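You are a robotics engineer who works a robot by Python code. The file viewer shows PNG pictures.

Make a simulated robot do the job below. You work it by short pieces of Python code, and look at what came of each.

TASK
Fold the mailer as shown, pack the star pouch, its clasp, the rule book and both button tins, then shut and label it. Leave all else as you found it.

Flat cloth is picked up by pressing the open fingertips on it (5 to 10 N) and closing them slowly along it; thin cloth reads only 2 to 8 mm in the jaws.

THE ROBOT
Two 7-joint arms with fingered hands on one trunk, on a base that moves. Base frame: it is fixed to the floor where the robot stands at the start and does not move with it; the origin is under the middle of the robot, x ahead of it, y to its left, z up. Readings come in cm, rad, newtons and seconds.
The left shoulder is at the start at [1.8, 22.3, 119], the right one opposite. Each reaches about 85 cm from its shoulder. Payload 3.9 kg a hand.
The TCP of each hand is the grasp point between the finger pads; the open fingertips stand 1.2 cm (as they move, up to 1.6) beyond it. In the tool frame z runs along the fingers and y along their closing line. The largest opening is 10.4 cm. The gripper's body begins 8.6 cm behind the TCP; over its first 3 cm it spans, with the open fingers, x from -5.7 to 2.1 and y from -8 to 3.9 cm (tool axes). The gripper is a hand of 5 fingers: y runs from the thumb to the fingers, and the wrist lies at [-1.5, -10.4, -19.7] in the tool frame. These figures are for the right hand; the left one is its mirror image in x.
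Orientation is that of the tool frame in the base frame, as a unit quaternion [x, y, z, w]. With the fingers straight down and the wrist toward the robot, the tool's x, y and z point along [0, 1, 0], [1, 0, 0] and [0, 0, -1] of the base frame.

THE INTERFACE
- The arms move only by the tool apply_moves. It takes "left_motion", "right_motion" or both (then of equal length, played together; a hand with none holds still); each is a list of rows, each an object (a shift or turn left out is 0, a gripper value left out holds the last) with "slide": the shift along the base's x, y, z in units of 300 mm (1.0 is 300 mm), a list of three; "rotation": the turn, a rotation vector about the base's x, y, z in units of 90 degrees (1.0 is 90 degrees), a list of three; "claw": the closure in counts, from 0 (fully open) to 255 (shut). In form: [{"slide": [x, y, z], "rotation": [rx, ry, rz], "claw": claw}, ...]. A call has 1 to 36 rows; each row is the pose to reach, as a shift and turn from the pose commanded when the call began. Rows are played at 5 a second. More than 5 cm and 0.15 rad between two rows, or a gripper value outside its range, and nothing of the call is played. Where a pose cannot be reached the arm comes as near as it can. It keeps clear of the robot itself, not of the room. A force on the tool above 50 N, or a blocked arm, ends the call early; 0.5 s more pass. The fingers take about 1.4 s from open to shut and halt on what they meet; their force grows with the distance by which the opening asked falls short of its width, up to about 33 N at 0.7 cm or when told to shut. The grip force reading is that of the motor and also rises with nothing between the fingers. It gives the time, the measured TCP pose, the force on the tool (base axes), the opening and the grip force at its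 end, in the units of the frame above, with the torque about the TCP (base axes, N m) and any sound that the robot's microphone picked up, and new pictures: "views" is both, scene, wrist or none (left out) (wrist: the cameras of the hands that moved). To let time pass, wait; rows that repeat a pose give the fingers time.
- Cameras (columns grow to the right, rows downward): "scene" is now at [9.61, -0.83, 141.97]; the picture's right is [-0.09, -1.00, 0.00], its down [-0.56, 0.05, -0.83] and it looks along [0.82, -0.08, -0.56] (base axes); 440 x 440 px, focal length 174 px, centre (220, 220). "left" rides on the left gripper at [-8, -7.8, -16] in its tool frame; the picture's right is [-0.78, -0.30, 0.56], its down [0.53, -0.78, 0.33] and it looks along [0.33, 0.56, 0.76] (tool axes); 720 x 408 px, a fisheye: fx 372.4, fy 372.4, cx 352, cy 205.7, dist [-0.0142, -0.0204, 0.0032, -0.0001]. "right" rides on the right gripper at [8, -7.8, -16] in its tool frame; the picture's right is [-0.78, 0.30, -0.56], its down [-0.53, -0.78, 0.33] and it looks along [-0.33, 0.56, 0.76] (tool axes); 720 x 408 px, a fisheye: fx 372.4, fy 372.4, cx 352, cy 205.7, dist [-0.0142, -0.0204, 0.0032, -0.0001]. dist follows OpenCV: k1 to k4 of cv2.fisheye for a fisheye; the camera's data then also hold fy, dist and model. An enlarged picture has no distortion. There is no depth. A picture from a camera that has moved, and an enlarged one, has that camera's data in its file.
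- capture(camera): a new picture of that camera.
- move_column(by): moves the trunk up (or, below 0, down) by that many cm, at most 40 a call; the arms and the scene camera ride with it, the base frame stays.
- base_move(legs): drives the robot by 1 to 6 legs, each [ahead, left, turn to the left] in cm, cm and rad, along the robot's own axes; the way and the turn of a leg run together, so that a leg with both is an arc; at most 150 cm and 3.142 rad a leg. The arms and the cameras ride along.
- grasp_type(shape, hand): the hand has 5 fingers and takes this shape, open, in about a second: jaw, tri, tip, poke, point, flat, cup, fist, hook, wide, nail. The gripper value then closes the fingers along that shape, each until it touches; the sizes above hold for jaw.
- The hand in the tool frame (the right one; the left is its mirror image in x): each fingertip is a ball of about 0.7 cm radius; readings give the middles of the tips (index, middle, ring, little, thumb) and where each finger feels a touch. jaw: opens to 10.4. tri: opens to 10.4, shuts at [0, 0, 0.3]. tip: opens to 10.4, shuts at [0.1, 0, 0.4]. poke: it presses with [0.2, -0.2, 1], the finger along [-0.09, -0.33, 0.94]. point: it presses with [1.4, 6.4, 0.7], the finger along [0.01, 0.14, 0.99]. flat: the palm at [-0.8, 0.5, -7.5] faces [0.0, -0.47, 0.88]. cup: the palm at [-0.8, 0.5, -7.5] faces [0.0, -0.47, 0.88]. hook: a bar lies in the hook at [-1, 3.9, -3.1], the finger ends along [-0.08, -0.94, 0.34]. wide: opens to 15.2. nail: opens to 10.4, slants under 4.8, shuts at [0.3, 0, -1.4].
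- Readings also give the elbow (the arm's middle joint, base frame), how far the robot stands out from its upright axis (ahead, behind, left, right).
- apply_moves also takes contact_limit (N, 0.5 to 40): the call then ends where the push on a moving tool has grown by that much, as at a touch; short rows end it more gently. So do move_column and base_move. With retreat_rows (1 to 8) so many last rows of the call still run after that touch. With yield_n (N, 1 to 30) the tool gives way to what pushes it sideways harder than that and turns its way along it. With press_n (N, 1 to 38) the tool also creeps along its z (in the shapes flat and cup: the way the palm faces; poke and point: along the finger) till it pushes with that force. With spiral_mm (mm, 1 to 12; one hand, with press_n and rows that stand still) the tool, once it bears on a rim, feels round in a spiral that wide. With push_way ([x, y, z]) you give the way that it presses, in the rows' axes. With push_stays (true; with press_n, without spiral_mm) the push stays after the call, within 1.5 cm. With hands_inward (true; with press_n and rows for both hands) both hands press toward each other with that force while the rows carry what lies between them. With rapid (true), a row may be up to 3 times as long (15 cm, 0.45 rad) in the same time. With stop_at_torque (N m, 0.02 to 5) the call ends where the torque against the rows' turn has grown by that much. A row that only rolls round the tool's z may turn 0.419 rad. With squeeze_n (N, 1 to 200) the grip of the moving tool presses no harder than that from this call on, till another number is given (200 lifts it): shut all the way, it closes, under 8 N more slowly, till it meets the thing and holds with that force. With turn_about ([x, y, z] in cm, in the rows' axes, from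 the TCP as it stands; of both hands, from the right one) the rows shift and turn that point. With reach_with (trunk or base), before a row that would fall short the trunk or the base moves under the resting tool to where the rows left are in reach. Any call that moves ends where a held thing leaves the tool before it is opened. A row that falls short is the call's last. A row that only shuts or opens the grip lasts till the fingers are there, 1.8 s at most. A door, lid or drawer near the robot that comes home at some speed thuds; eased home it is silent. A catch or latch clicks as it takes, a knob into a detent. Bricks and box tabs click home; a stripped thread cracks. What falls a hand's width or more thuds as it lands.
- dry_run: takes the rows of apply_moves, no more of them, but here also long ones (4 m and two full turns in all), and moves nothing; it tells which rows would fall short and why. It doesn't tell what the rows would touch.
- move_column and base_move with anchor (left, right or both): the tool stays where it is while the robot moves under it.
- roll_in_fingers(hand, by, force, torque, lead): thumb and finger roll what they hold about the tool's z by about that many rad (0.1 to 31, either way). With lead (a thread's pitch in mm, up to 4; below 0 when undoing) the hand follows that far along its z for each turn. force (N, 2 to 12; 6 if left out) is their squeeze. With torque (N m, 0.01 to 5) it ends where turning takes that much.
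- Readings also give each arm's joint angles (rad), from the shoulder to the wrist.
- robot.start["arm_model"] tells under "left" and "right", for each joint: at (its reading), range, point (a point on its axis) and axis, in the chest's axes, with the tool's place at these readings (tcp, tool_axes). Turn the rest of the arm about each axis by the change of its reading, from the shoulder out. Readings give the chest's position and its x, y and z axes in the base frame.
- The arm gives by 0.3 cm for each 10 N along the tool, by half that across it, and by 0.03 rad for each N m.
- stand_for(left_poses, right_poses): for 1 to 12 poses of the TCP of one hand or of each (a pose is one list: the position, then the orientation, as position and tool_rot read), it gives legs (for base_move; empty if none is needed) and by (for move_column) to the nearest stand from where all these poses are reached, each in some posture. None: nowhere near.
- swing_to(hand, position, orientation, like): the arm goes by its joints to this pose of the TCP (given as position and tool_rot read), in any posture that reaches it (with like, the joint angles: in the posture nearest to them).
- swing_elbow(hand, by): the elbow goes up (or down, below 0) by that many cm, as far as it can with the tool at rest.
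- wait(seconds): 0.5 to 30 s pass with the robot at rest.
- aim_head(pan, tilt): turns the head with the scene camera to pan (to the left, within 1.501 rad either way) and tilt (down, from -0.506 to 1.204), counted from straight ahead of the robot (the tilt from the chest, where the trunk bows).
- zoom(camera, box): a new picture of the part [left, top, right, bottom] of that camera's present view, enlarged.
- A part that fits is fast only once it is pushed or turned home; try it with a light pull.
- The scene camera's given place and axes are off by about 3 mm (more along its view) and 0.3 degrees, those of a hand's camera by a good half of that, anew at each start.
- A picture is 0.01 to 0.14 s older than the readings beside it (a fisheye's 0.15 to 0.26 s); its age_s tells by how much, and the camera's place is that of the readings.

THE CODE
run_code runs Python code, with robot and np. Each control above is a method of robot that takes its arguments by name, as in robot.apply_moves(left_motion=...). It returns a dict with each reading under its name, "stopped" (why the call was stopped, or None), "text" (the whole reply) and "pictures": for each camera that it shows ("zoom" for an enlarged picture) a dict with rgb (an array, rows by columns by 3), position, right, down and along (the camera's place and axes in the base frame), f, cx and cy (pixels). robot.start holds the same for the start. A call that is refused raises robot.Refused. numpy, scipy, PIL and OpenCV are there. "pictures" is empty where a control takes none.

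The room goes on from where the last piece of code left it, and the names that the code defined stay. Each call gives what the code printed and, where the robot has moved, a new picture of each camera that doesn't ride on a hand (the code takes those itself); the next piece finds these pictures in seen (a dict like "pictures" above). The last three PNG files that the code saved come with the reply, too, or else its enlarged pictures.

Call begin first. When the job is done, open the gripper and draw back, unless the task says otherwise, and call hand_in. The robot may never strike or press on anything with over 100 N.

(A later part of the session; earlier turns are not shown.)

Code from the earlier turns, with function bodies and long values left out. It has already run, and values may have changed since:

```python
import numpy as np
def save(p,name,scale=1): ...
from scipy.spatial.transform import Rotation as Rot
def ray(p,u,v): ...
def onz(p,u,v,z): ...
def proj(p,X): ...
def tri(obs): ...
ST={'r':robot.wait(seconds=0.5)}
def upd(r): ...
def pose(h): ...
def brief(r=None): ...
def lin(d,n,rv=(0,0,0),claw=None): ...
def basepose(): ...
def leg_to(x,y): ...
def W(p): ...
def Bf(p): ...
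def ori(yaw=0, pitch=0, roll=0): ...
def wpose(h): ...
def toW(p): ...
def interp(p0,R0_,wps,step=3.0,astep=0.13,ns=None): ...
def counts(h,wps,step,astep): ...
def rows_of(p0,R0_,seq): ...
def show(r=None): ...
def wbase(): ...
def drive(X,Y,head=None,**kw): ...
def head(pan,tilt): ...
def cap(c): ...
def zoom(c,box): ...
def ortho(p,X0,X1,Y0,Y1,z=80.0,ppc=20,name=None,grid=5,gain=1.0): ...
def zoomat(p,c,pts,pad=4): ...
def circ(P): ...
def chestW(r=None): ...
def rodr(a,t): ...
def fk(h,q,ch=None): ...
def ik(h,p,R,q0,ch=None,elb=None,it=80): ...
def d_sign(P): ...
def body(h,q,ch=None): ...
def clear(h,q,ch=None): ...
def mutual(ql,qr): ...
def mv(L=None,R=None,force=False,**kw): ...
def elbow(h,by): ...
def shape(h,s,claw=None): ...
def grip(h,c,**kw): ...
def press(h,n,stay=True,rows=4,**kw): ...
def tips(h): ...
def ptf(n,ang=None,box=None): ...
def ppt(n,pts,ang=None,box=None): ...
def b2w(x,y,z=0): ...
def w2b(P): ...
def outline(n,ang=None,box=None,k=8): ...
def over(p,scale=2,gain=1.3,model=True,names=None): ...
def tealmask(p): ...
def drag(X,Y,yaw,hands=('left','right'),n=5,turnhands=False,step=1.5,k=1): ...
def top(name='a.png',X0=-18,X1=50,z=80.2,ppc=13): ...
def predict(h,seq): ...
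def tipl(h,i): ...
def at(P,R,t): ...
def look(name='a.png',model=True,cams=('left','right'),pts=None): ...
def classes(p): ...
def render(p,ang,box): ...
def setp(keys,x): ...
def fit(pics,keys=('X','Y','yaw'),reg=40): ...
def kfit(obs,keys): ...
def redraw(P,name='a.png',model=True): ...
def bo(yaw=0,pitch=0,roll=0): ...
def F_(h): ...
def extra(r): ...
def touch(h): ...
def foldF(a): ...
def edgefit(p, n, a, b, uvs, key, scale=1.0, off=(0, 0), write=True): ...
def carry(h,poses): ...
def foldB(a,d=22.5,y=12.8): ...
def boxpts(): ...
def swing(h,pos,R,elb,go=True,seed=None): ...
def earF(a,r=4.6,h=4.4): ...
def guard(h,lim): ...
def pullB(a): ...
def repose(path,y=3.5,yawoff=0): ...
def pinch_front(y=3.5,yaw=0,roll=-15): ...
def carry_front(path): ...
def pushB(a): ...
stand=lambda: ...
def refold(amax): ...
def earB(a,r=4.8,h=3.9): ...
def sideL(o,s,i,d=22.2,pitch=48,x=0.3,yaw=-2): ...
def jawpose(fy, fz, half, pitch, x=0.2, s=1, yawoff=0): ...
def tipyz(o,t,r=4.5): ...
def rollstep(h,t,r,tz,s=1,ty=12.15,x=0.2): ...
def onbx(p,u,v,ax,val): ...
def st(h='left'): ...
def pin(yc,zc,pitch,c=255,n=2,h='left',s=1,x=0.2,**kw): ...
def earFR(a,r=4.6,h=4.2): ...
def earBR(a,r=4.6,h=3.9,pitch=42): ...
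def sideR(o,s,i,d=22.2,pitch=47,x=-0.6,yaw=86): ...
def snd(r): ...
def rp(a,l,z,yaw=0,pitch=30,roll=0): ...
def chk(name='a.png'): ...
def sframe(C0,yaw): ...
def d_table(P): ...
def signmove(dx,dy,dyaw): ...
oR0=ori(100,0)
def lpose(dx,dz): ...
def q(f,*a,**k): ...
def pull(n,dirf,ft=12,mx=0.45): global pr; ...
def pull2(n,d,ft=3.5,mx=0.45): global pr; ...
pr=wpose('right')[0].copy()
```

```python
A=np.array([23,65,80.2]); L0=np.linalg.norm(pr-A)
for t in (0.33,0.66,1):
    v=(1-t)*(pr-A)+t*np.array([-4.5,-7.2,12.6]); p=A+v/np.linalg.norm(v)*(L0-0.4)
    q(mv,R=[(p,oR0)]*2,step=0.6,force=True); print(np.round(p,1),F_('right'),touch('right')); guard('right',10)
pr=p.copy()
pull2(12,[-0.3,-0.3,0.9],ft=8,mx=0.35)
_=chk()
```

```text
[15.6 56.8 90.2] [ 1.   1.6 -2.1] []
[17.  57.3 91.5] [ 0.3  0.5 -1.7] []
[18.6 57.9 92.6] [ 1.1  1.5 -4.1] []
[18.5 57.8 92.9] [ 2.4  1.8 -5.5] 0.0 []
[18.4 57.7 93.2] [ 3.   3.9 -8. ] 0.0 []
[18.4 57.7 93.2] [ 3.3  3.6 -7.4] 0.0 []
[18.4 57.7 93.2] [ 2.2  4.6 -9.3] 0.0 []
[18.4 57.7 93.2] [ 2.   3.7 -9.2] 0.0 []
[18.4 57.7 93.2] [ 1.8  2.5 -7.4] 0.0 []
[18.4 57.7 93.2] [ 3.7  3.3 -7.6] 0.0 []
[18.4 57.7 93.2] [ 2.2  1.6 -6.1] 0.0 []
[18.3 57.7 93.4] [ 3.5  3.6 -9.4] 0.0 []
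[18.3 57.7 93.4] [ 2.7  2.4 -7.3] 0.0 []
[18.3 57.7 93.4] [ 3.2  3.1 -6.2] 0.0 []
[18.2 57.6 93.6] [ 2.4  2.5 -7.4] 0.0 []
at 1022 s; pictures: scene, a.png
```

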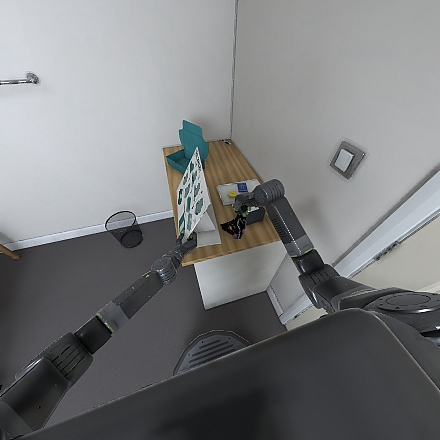

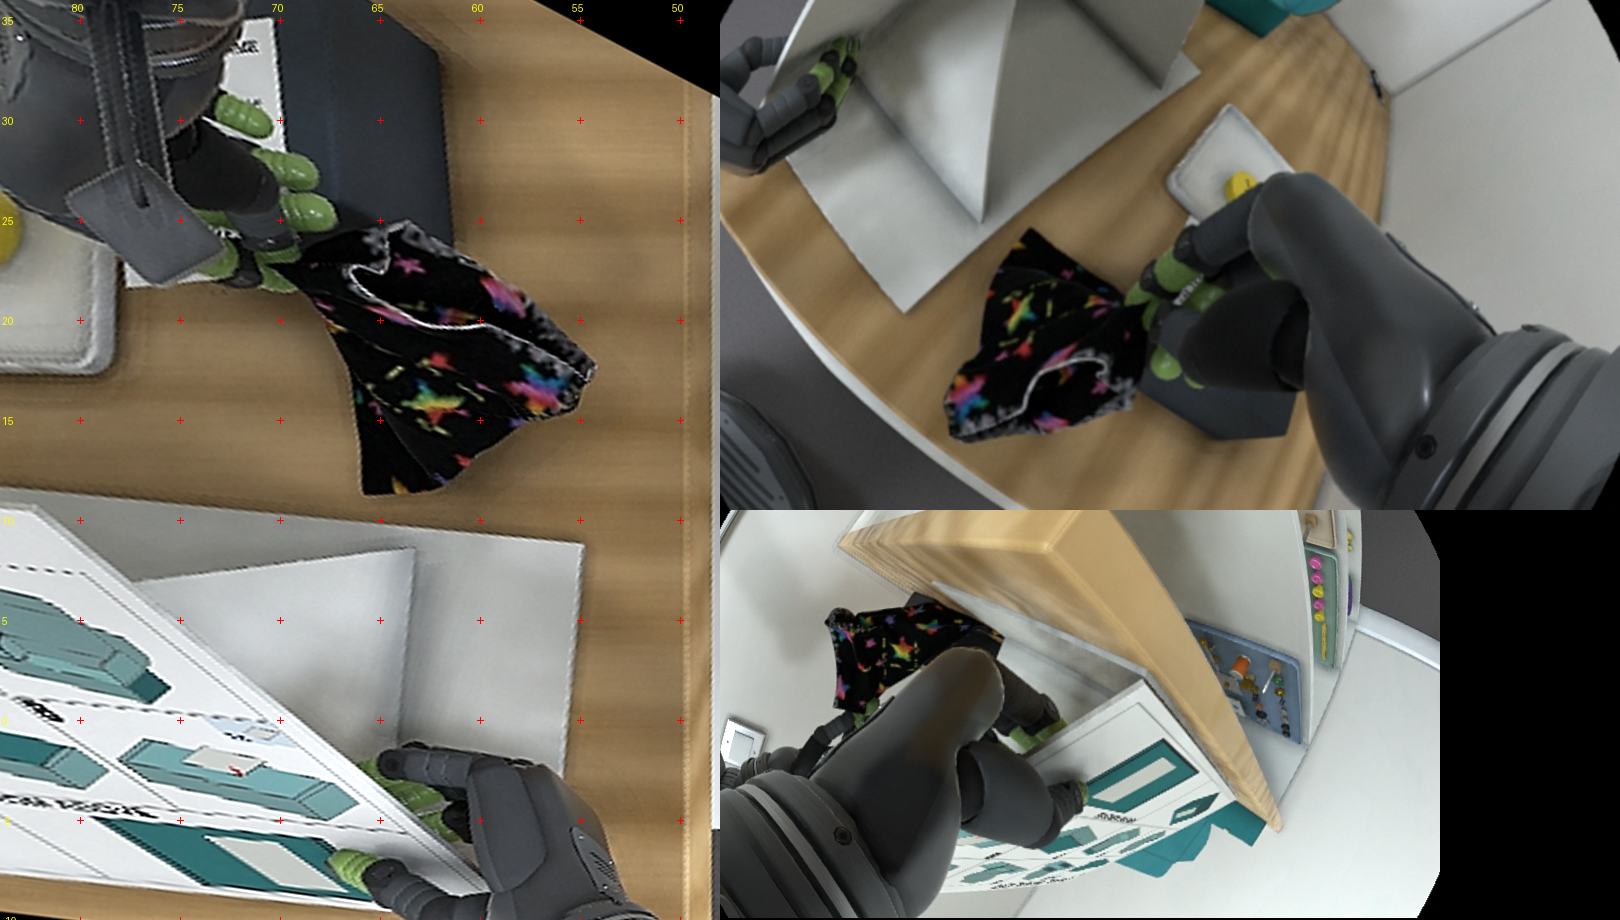

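```python
def pull3(n,d,ft,mx=0.3):
    global pr
    for i in range(n):
        f=np.linalg.norm(F_('right'))
        if f<ft: pr=pr+np.array(d)*min(mx,(ft+1-f)/14)
        r=q(mv,R=[(pr,oR0)]*5,step=0.5,quiet=True,force=True); print(np.round(pr,1),F_('right'),r['right_finger_gap'],touch('right')); guard('right',16)
        if r['stopped'] or np.linalg.norm(F_('right'))<2: break
pull3(18,[-0.35,-0.3,0.88],10.5)
_=chk()
```

```text
[18.2 57.5 93.8] [ 2.8  2.6 -7.2] 0.0 []
[18.1 57.5 94. ] [  3.9   3.5 -10.8] 0.0 []
[18.1 57.5 94. ] [  3.8   3.5 -11.1] 0.0 []
[18.1 57.5 94. ] [  3.6   4.7 -10.2] 0.0 []
[18.1 57.5 94. ] [  3.8   4.1 -10.9] 0.0 []
[18.1 57.5 94. ] [  3.7   3.5 -10.7] 0.0 []
[18.1 57.5 94. ] [  2.5   3.6 -10.4] 0.0 []
[18.1 57.5 94. ] [  2.6   3.4 -11.4] 0.0 []
[18.1 57.5 94. ] [  3.5   3.8 -11.1] 0.0 []
[18.1 57.5 94. ] [  4.1   3.4 -10.4] 0.0 []
[18.1 57.5 94. ] [  3.6   3.9 -10.7] 0.0 []
[18.1 57.5 94. ] [  3.8   3.  -10.5] 0.0 []
[18.1 57.5 94. ] [  3.5   1.9 -10.1] 0.0 []
[18.1 57.5 94. ] [  3.6   3.4 -10.1] 0.0 []
[18.1 57.5 94. ] [ 3.7  2.4 -9.7] 0.0 []
[18.1 57.5 94. ] [ 4.2  3.  -9. ] 0.0 []
[18.1 57.4 94.1] [ 3.2  2.7 -9.6] 0.0 []
[18.  57.4 94.1] [ 3.2  3.1 -9.4] 0.0 []
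at 1045 s; pictures: scene, a.png
```

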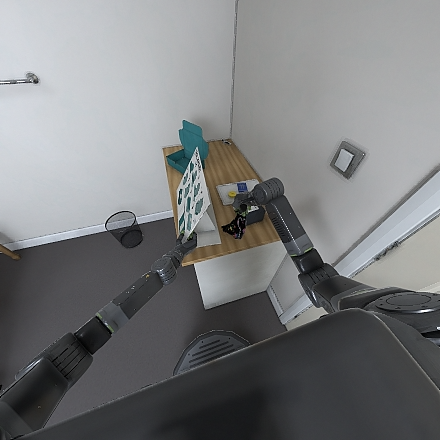

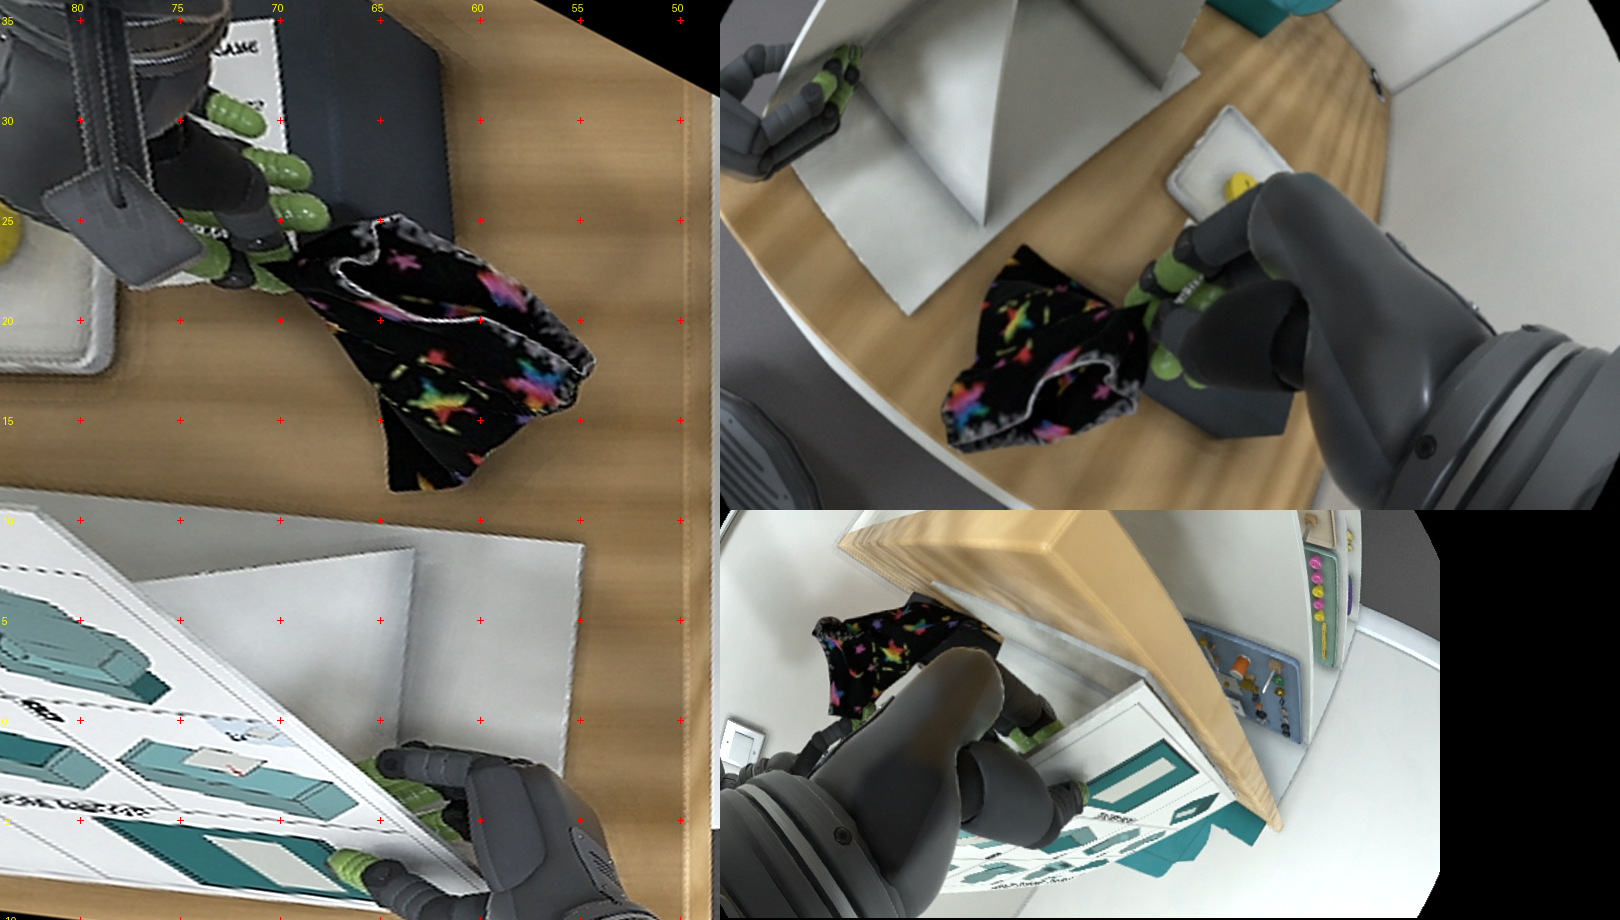

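```python
mv(R=[([18,57,92],oR0),([17,54.5,88],oR0),([16.5,53.3,84],oR0),([16.5,53,82.3],oR0)],step=1.2,force=True)
r=upd(robot.apply_moves(right_motion=[{'claw':int(c)} for c in np.linspace(240,150,5)]+[{'claw':150}]*2)); show(r)
mv(R=[([17,52,90],oR0),([22,50,100],ori(95,5))],step=2,force=True)
_=chk()
```

```text
L [-7.12 61.31 85.7 ] ypr [ -1. -30.  89.] F [0.3 0.8 1.2] gap 0.28 g 29.4 elb [-38.  22. 100.]
R [16.4  52.98 82.84] ypr [100.   1.   0.] F [-0.   0.5 -0.6] gap 0.0 g 33.0 elb [26. 14. 97.]
  near: left (0.7, 'hand-sign')
L [-7.12 61.31 85.7 ] ypr [ -1. -30.  89.] F [ 0.8 -0.3  1.2] gap 0.28 g 29.9 elb [-38.  22. 100.]
R [16.42 52.98 82.87] ypr [100.   1.   0.] F [-0.6 -0.6 -1. ] gap 4.14 g 0.0 elb [26. 14. 97.]
L [-7.11 61.31 85.71] ypr [ -1. -30.  89.] F [0.2 0.6 2.6] gap 0.3 g 29.7 elb [-38.  22. 100.]
R [21.8  49.85 99.85] ypr [95.  5. -0.] F [0.1 0.3 0.1] gap 4.16 g 0.1 elb [ 31.  15. 100.]
  near: left (0.7, 'hand-sign')
at 1054 s; pictures: scene, a.png
```

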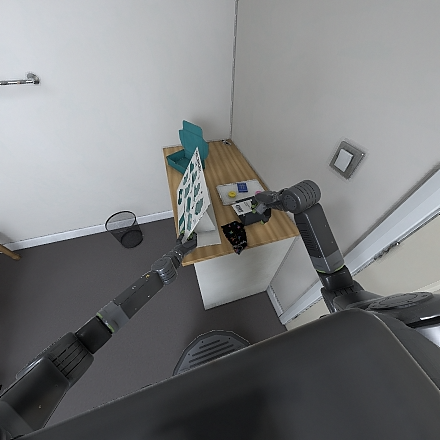

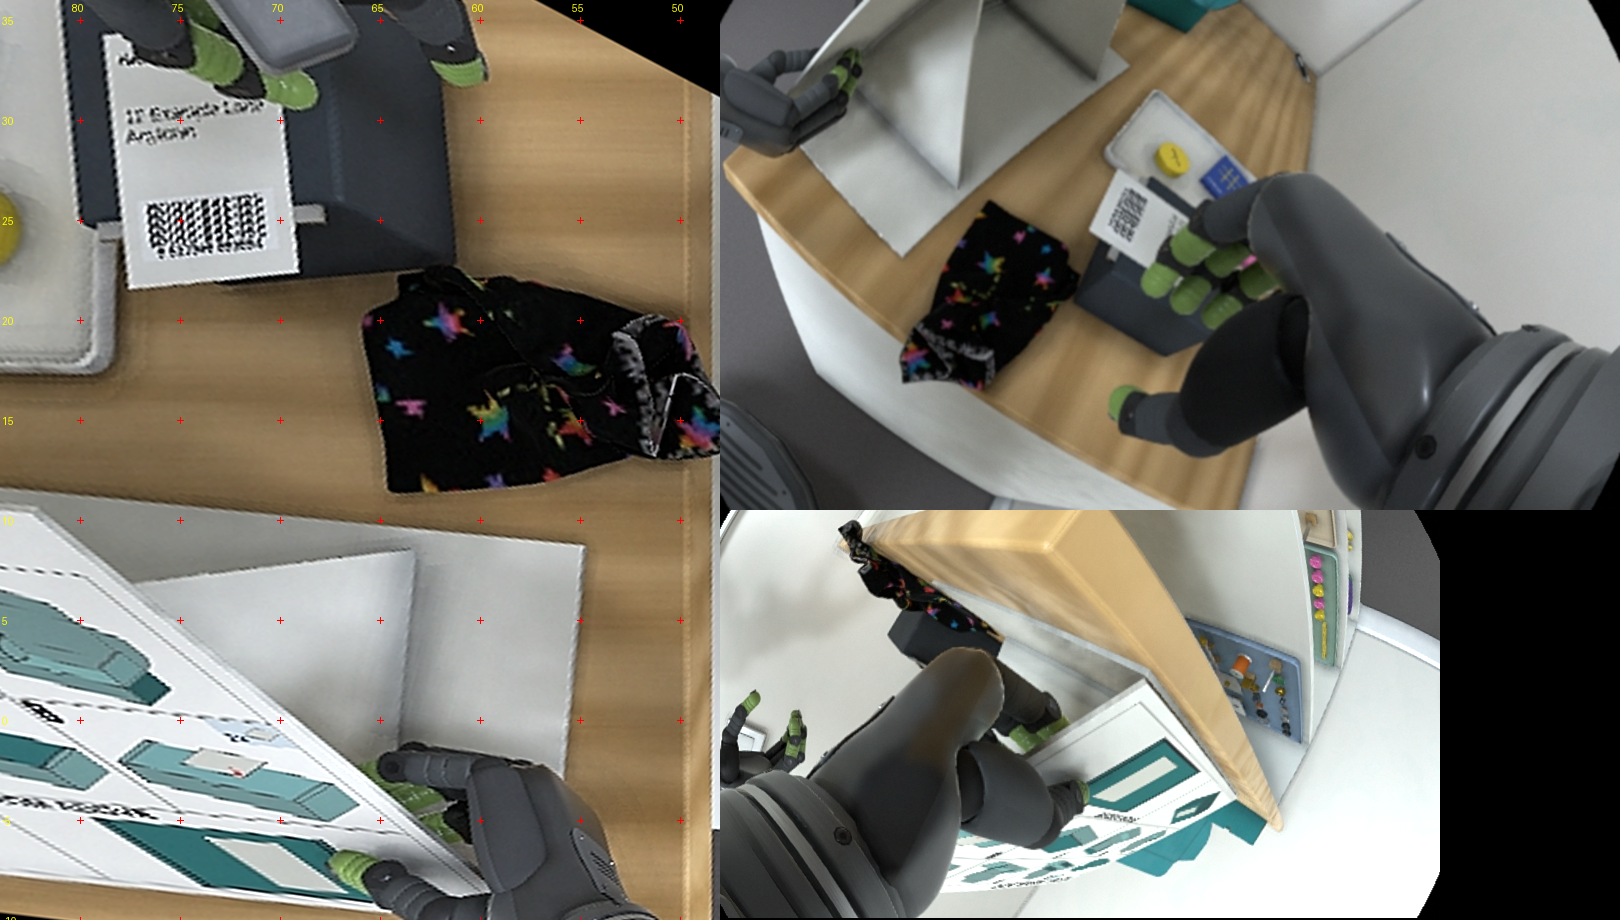

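```python
Zr=zoom('right',[200,150,400,310]); over(Zr,1.4,2.2,False).save('b.png')
shape('right','wide')
oP=ori(95,0)
mv(R=[([26.5,60,98],oP),([26.8,67.4,93],oP)],step=2)
print(np.round(tips('right'),1), ST['r']['right_fingertips'])
_=chk()
```

```text
L [-7.1  61.31 85.7 ] ypr [ -1. -30.  89.] F [-0.1 -0.7  3.5] gap 0.31 g 29.5 elb [-38.  22. 100.]
R [26.89 67.65 93.01] ypr [95.  0. -0.] F [-0.4  1.   0.1] gap 15.17 g 0.1 elb [ 28.  28. 106.]
  near: left (0.9, 'hand-sign')
[[25.5 75.7 94.5]
 [27.2 76.1 94.2]
 [28.9 76.3 94.7]
 [30.8 75.8 96.8]
 [27.6 59.4 94.5]] [[0.68, 8.13, -1.52], [-1.06, 8.36, -1.21], [-2.74, 8.44, -1.66], [-4.63, 7.75, -3.79], [-0.03, -8.3, -1.54]]
at 1058 s; pictures: scene, b.png, a.png
```

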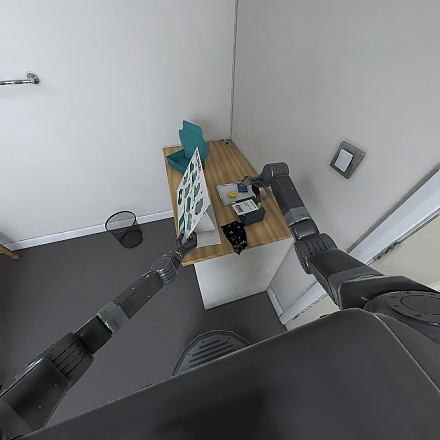

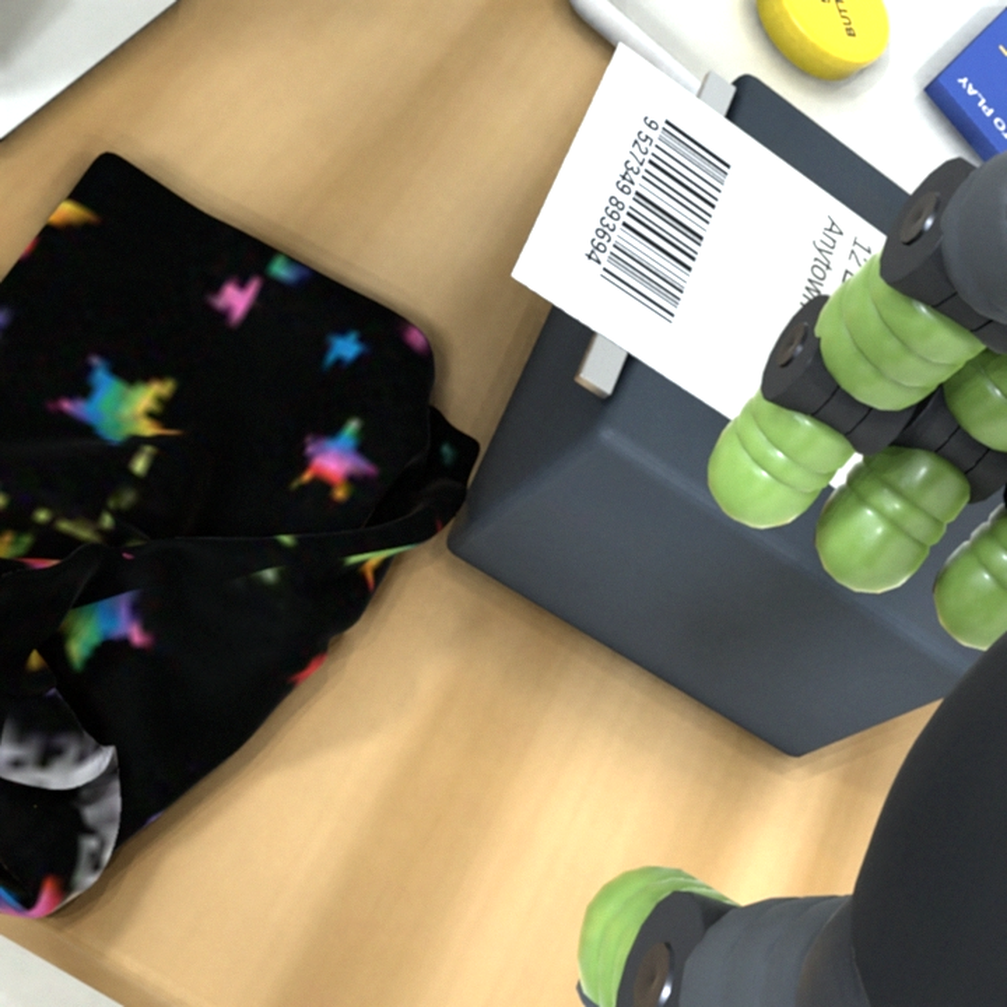

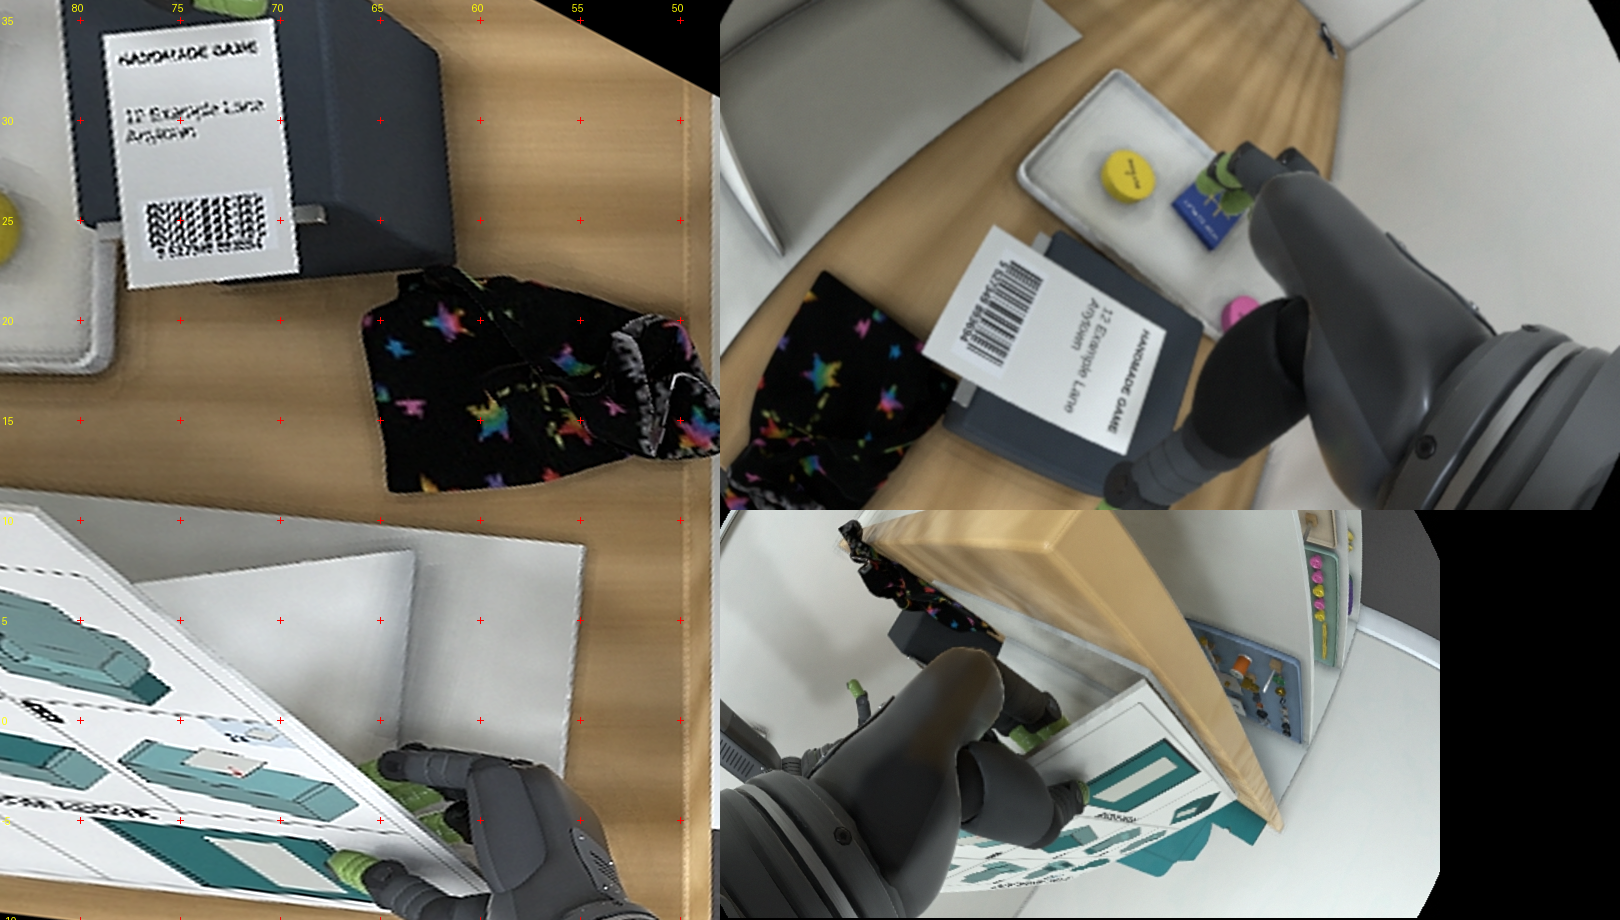

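```python
Zs_,Rr_,Lr_=_
def triw(obs):
    A=np.zeros((3,3));b=np.zeros(3)
    for c,d in obs:
        d=d/np.linalg.norm(d);M=np.eye(3)-np.outer(d,d);A+=M;b+=M@c
    P=np.linalg.solve(A,b);return P
lab=[]
for (u,v),(X,Y) in zip(((995,226),(922,352),(1127,455),(1166,331)),((21.6,77.6),(22.4,69.1),(35.1,70.4),(34.2,78.8))):
    d1=np.ravel(ray(Rr_,(u-720)/1.25,v/1.25)); d2=np.array([X,Y,80.2])-Zs_['position']
    lab.append(triw([(Rr_['position'],d1),(Zs_['position'],d2)]))
lab=np.array(lab); print(np.round(lab,2), np.linalg.norm(lab-np.roll(lab,1,0),axis=1))
mv(R=[([26.7,67.2,84.6],oP)],step=1.2,contact_limit=4)
r=upd(robot.apply_moves(right_motion=[{'claw':int(c)} for c in np.linspace(10,110,8)]+[{'claw':140}]*3,squeeze_n=200)); show(r); print(touch('right'))
_=chk()
```

```text
Traceback (most recent call last):
  File "code168", line 10, in <module>
    lab.append(triw([(Rr_['position'],d1),(Zs_['position'],d2)]))
               ~~~~^^^^^^^^^^^^^^^^^^^^^^^^^^^^^^^^^^^^^^^^^^^^^
  File "code168", line 5, in triw
    d=d/np.linalg.norm(d);M=np.eye(3)-np.outer(d,d);A+=M;b+=M@c
                            ~~~~~~~~~^~~~~~~~~~~~~~
ValueError: operands could not be broadcast together with shapes (3,3) (6,6)
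at 1058 s; pictures: none, as the robot has not moved
```

```python
lab=[]
for (u,v),(X,Y) in zip(((995,226),(922,352),(1127,455),(1166,331)),((21.6,77.6),(22.4,69.1),(35.1,70.4),(34.2,78.8))):
    d2=np.array([X,Y,80.2])-Zs_['position']
    lab.append(triw([ray(Rr_,(u-720)/1.25,v/1.25),(Zs_['position'],d2)]))
lab=np.array(lab); print(np.round(lab,2), np.linalg.norm(lab-np.roll(lab,1,0),axis=1))
assert abs(lab[:,2].mean()-87.5)<1
mv(R=[([26.7,67.2,84.6],oP)],step=1.2,contact_limit=4)
r=upd(robot.apply_moves(right_motion=[{'claw':int(c)} for c in np.linspace(10,110,8)]+[{'claw':140}]*3,squeeze_n=200)); show(r); print(touch('right'))
_=chk()
```

```text
[[18.75 70.5  87.54]
 [19.46 63.07 87.41]
 [30.91 64.31 87.26]
 [30.07 71.85 87.25]] [11.41  7.47 11.52  7.58]
L [-7.12 61.29 85.71] ypr [ -1. -30.  89.] F [0.1 1.4 1.3] gap 0.3 g 30.6 elb [-38.  22. 100.]
R [26.59 67.13 85.12] ypr [95.  0. -0.] F [ 0.  -2.   0.6] gap 15.17 g 0.0 elb [ 27.  27. 104.]
  > stopped in row 8 (right hand): the force on the tool changed by as much as was asked; the commanded pose now lies on the row's line, as far along as the tool got
  near: left (0.9, 'hand-sign')
L [-7.14 61.29 85.75] ypr [ -1. -30.  89.] F [-0.8 -0.4  1.4] gap 0.28 g 29.7 elb [-38.  22. 100.]
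R [26.63 67.1  85.16] ypr [95.  0. -0.] F [-0.5 -3.5  2.7] gap 14.74 g 5.1 elb [ 27.  27. 104.]
['right_touch: [-, -, -, -, [-0.12, -5.64, -2.31]]']
at 1104 s; pictures: scene, a.png
```

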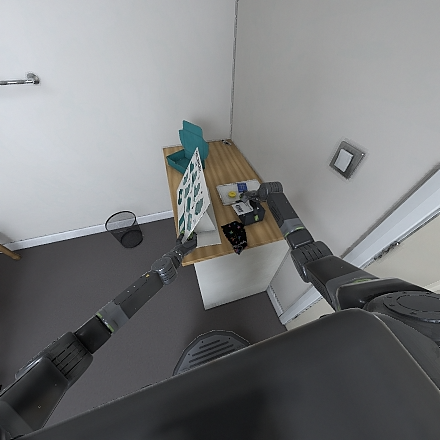

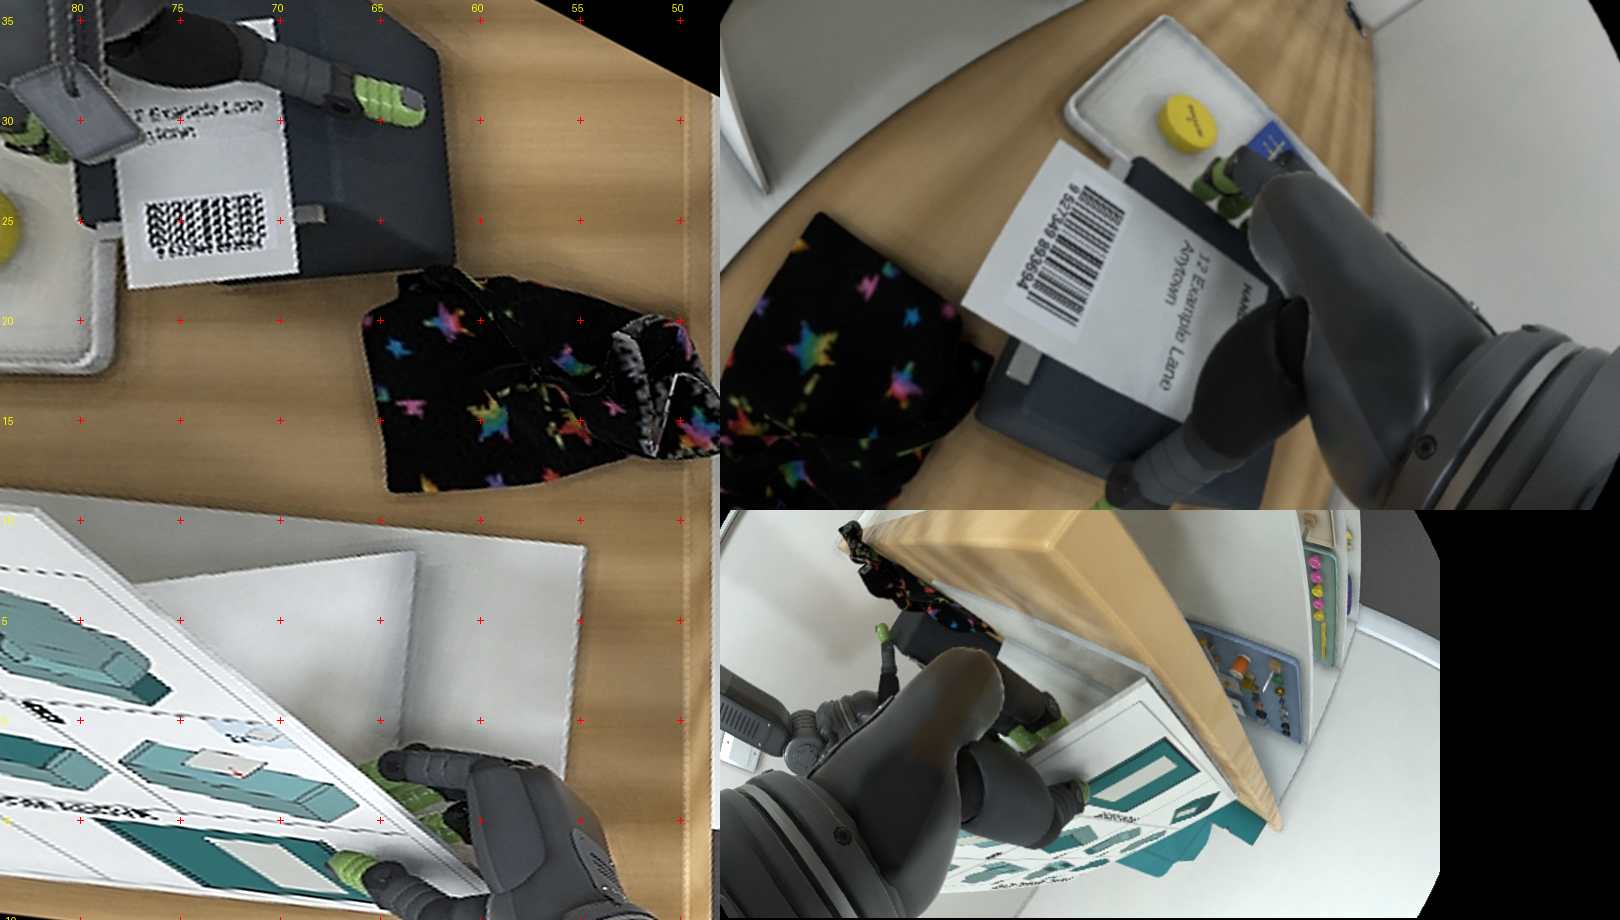

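```python
oP=ori(95,6)
mv(R=[([26.7,67.3,86.6],oP,0)],step=1,quiet=True)
r=mv(R=[([26.7,67.3,86.55],oP,c) for c in (20,40,60,80,100,130,160,160,160)],quiet=False); print(touch('right')); print(np.round(tips('right'),1))
_=chk()
```

```text
near: left (0.9, 'hand-sign')
L [-7.14 61.29 85.74] ypr [ -1. -30.  89.] F [-0.9  0.3  0.5] gap 0.28 g 29.7 elb [-38.  22. 100.]
R [26.97 67.11 86.68] ypr [96.  6. -0.] F [ 2.1 -3.9  5.2] gap 11.57 g 33.0 elb [ 27.  25. 103.]
  near: left (0.9, 'hand-sign')
['right_touch: [[0.59, 6.18, -0.13], [-1.09, 6.14, -0.11], [-2.81, 6.22, -0.06], -, [0.09, -5.76, -0.92]]']
[[25.8 73.6 87.5]
 [27.5 73.7 87.3]
 [29.1 73.9 87.6]
 [30.7 73.2 89.3]
 [27.6 60.8 86.2]]
at 1112 s; pictures: scene, a.png
```

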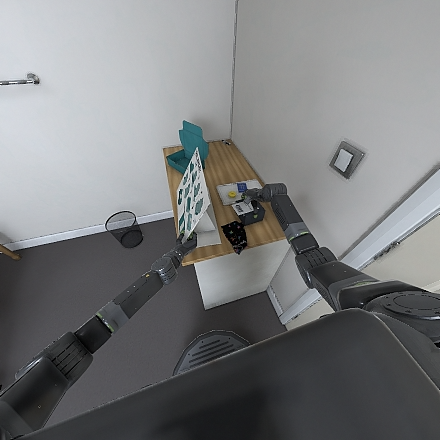

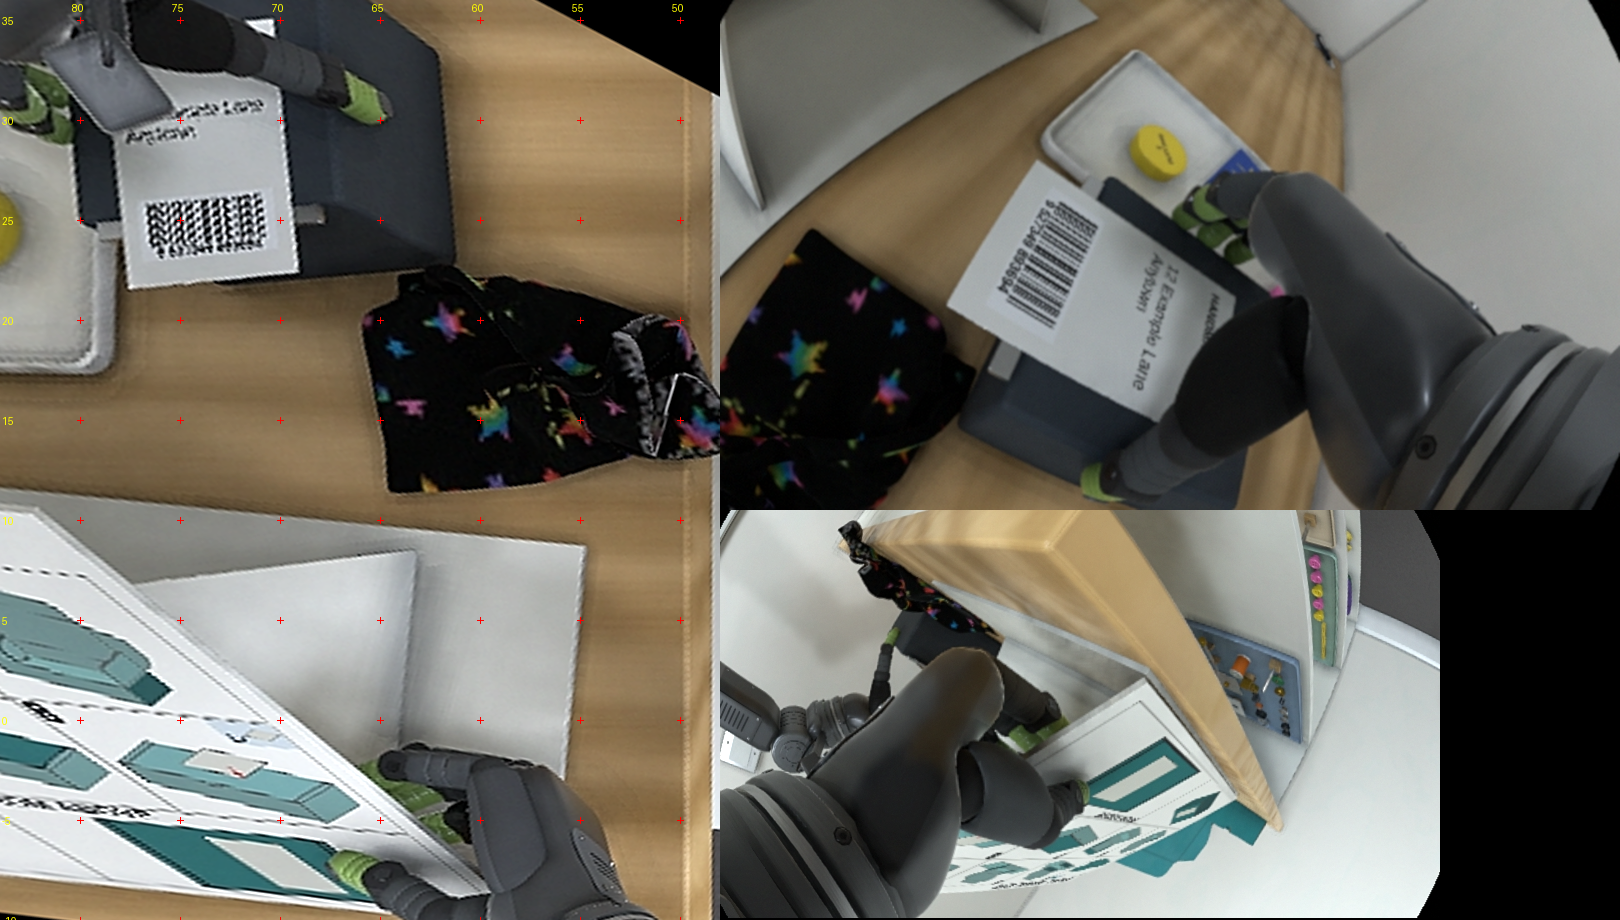

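```python
mv(R=[([26.7,67.3,86.6],oP,20)]*3,quiet=True)
oP=ori(95,-2)
mv(R=[([26.7,67.1,86.1],oP,20)],step=1,quiet=True)
r=mv(R=[([26.7,67.1,86.05],oP,c) for c in (35,50,65,80,100,130,160,160,160)],quiet=False); print(touch('right')); print(np.round(tips('right'),1))
p0,R0_=wpose('right')
for dz_ in (0.4,0.8,1.2,1.6):
    r=q(mv,R=[(p0+[0,0,dz_],R0_)]*3,step=0.4); print(dz_,wpose('right')[0],F_('right'),r['right_finger_gap'],r['right_wrist_torque'])
    if r['stopped']: break
print(touch('right'))
_=chk()
```

```text
near: left (0.9, 'hand-sign')
  near: left (0.9, 'hand-sign')
L [-7.11 61.3  85.73] ypr [ -1. -30.  89.] F [-0.2 -0.5  0.8] gap 0.28 g 30.2 elb [-38.  22. 100.]
R [26.8  67.18 86.2 ] ypr [95. -1.  0.] F [0.7 1.7 1.2] gap 12.07 g 23.6 elb [ 27.  27. 104.]
  near: left (0.9, 'hand-sign')
['right_touch: [[0.75, 6.17, -1.51], [-1.11, 6.22, -0.13], [-2.74, 6.21, -0.79], -, [0.04, -5.79, -1.23]]']
[[25.6 73.8 86.3]
 [27.2 74.  86.1]
 [28.9 74.2 86.4]
 [30.6 73.6 88.1]
 [27.4 60.8 86.6]]
0.4 [26.85 67.02 86.22] [ 2.7 -0.2 -4.9] 11.83 [0.06, 0.05, 0.2]
0.8 [26.65 67.36 86.51] [  0.9   0.1 -20. ] 11.76 [-0.02, 0.16, -0.01]
1.2 [26.56 67.07 88.09] [  0.6  -0.4 -21.5] 11.73 [0.01, 0.13, -0.01]
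1.6 [26.93 67.18 87.88] [ -0.1  -0.2 -22. ] 11.73 [0.03, 0.11, 0.0]
['right_touch: [[0.64, 6.37, -1.36], [-1.14, 6.36, -0.07], [-2.78, 6.18, -0.64], -, [0.39, -5.75, -0.93]]']
at 1121 s; pictures: scene, a.png
```

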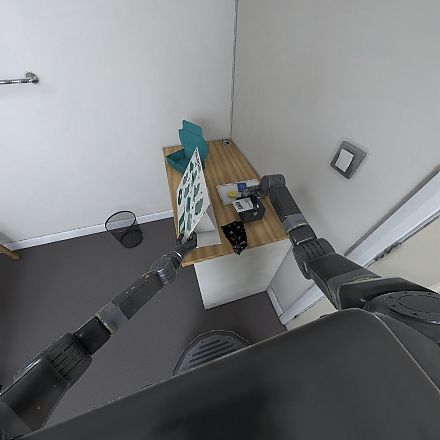

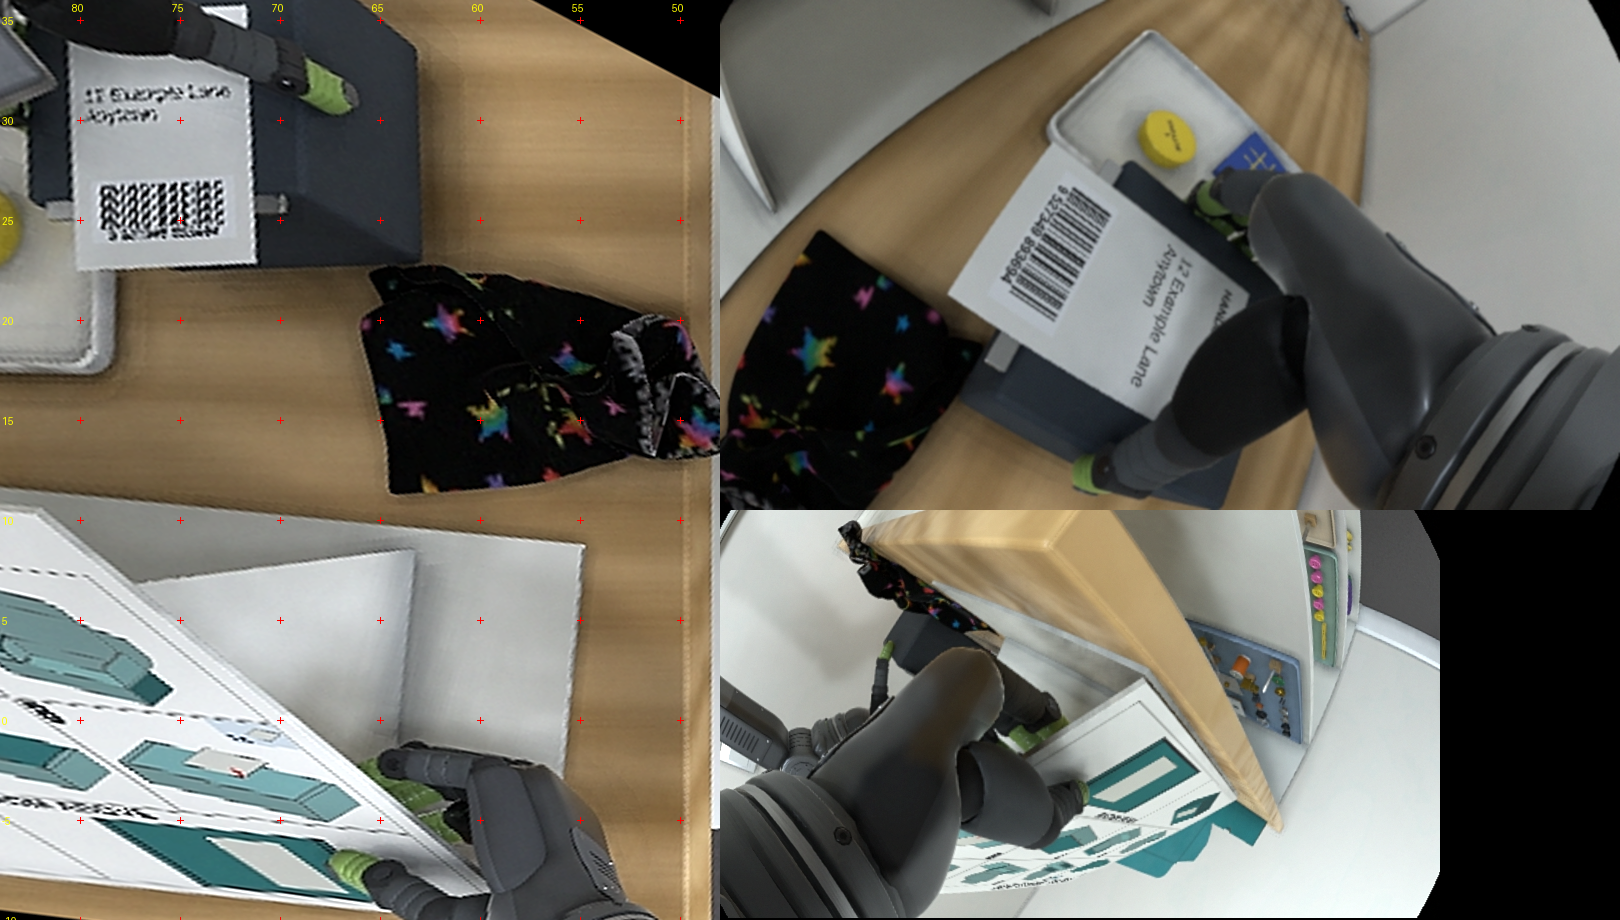

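```python
p1=p0+[1.8,0.9,0]; R1=Rot.from_euler('z',-2.5,degrees=True)*R0_
q(mv,R=[(p1+[0,0,1.2],R1)],step=0.5,astep=0.03); print(wpose('right')[0],F_('right'))
z=1.2
while z>-1.0:
    z-=0.3
    r=q(mv,R=[(p1+[0,0,z],R1)]*2,step=0.4); f=F_('right'); print(round(z,1),wpose('right')[0],f)
    if f[2]>-5: break
mv(R=[(wpose('right')[0],R1,c) for c in (90,70,50,30,10,0,0)],quiet=True)
p,R=wpose('right')
mv(R=[(p+[0,0,6],R),([22,56,100],ori(95,5))],step=2)
_=chk()
```

```text
[28.79 67.98 87.36] [ -0.5   0.8 -20. ]
0.9 [28.53 68.08 87.19] [  1.1  -0.3 -17.1]
0.6 [28.53 68.1  87.15] [  0.3  -1.5 -12.7]
0.3 [28.43 68.33 87.08] [ 0.2  1.  -0.1]
  near: left (0.8, 'hand-sign')
L [-7.24 61.21 85.78] ypr [ -1. -30.  89.] F [-0.3 -0.8  2. ] gap 0.33 g 29.9 elb [-38.  22. 100.]
R [22.08 56.2  99.95] ypr [95.  5. -0.] F [ 1.3 -0.   0.7] gap 15.21 g 0.1 elb [ 30.  20. 101.]
  near: left (1.0, 'hand-sign')
at 1133 s; pictures: scene, a.png
```

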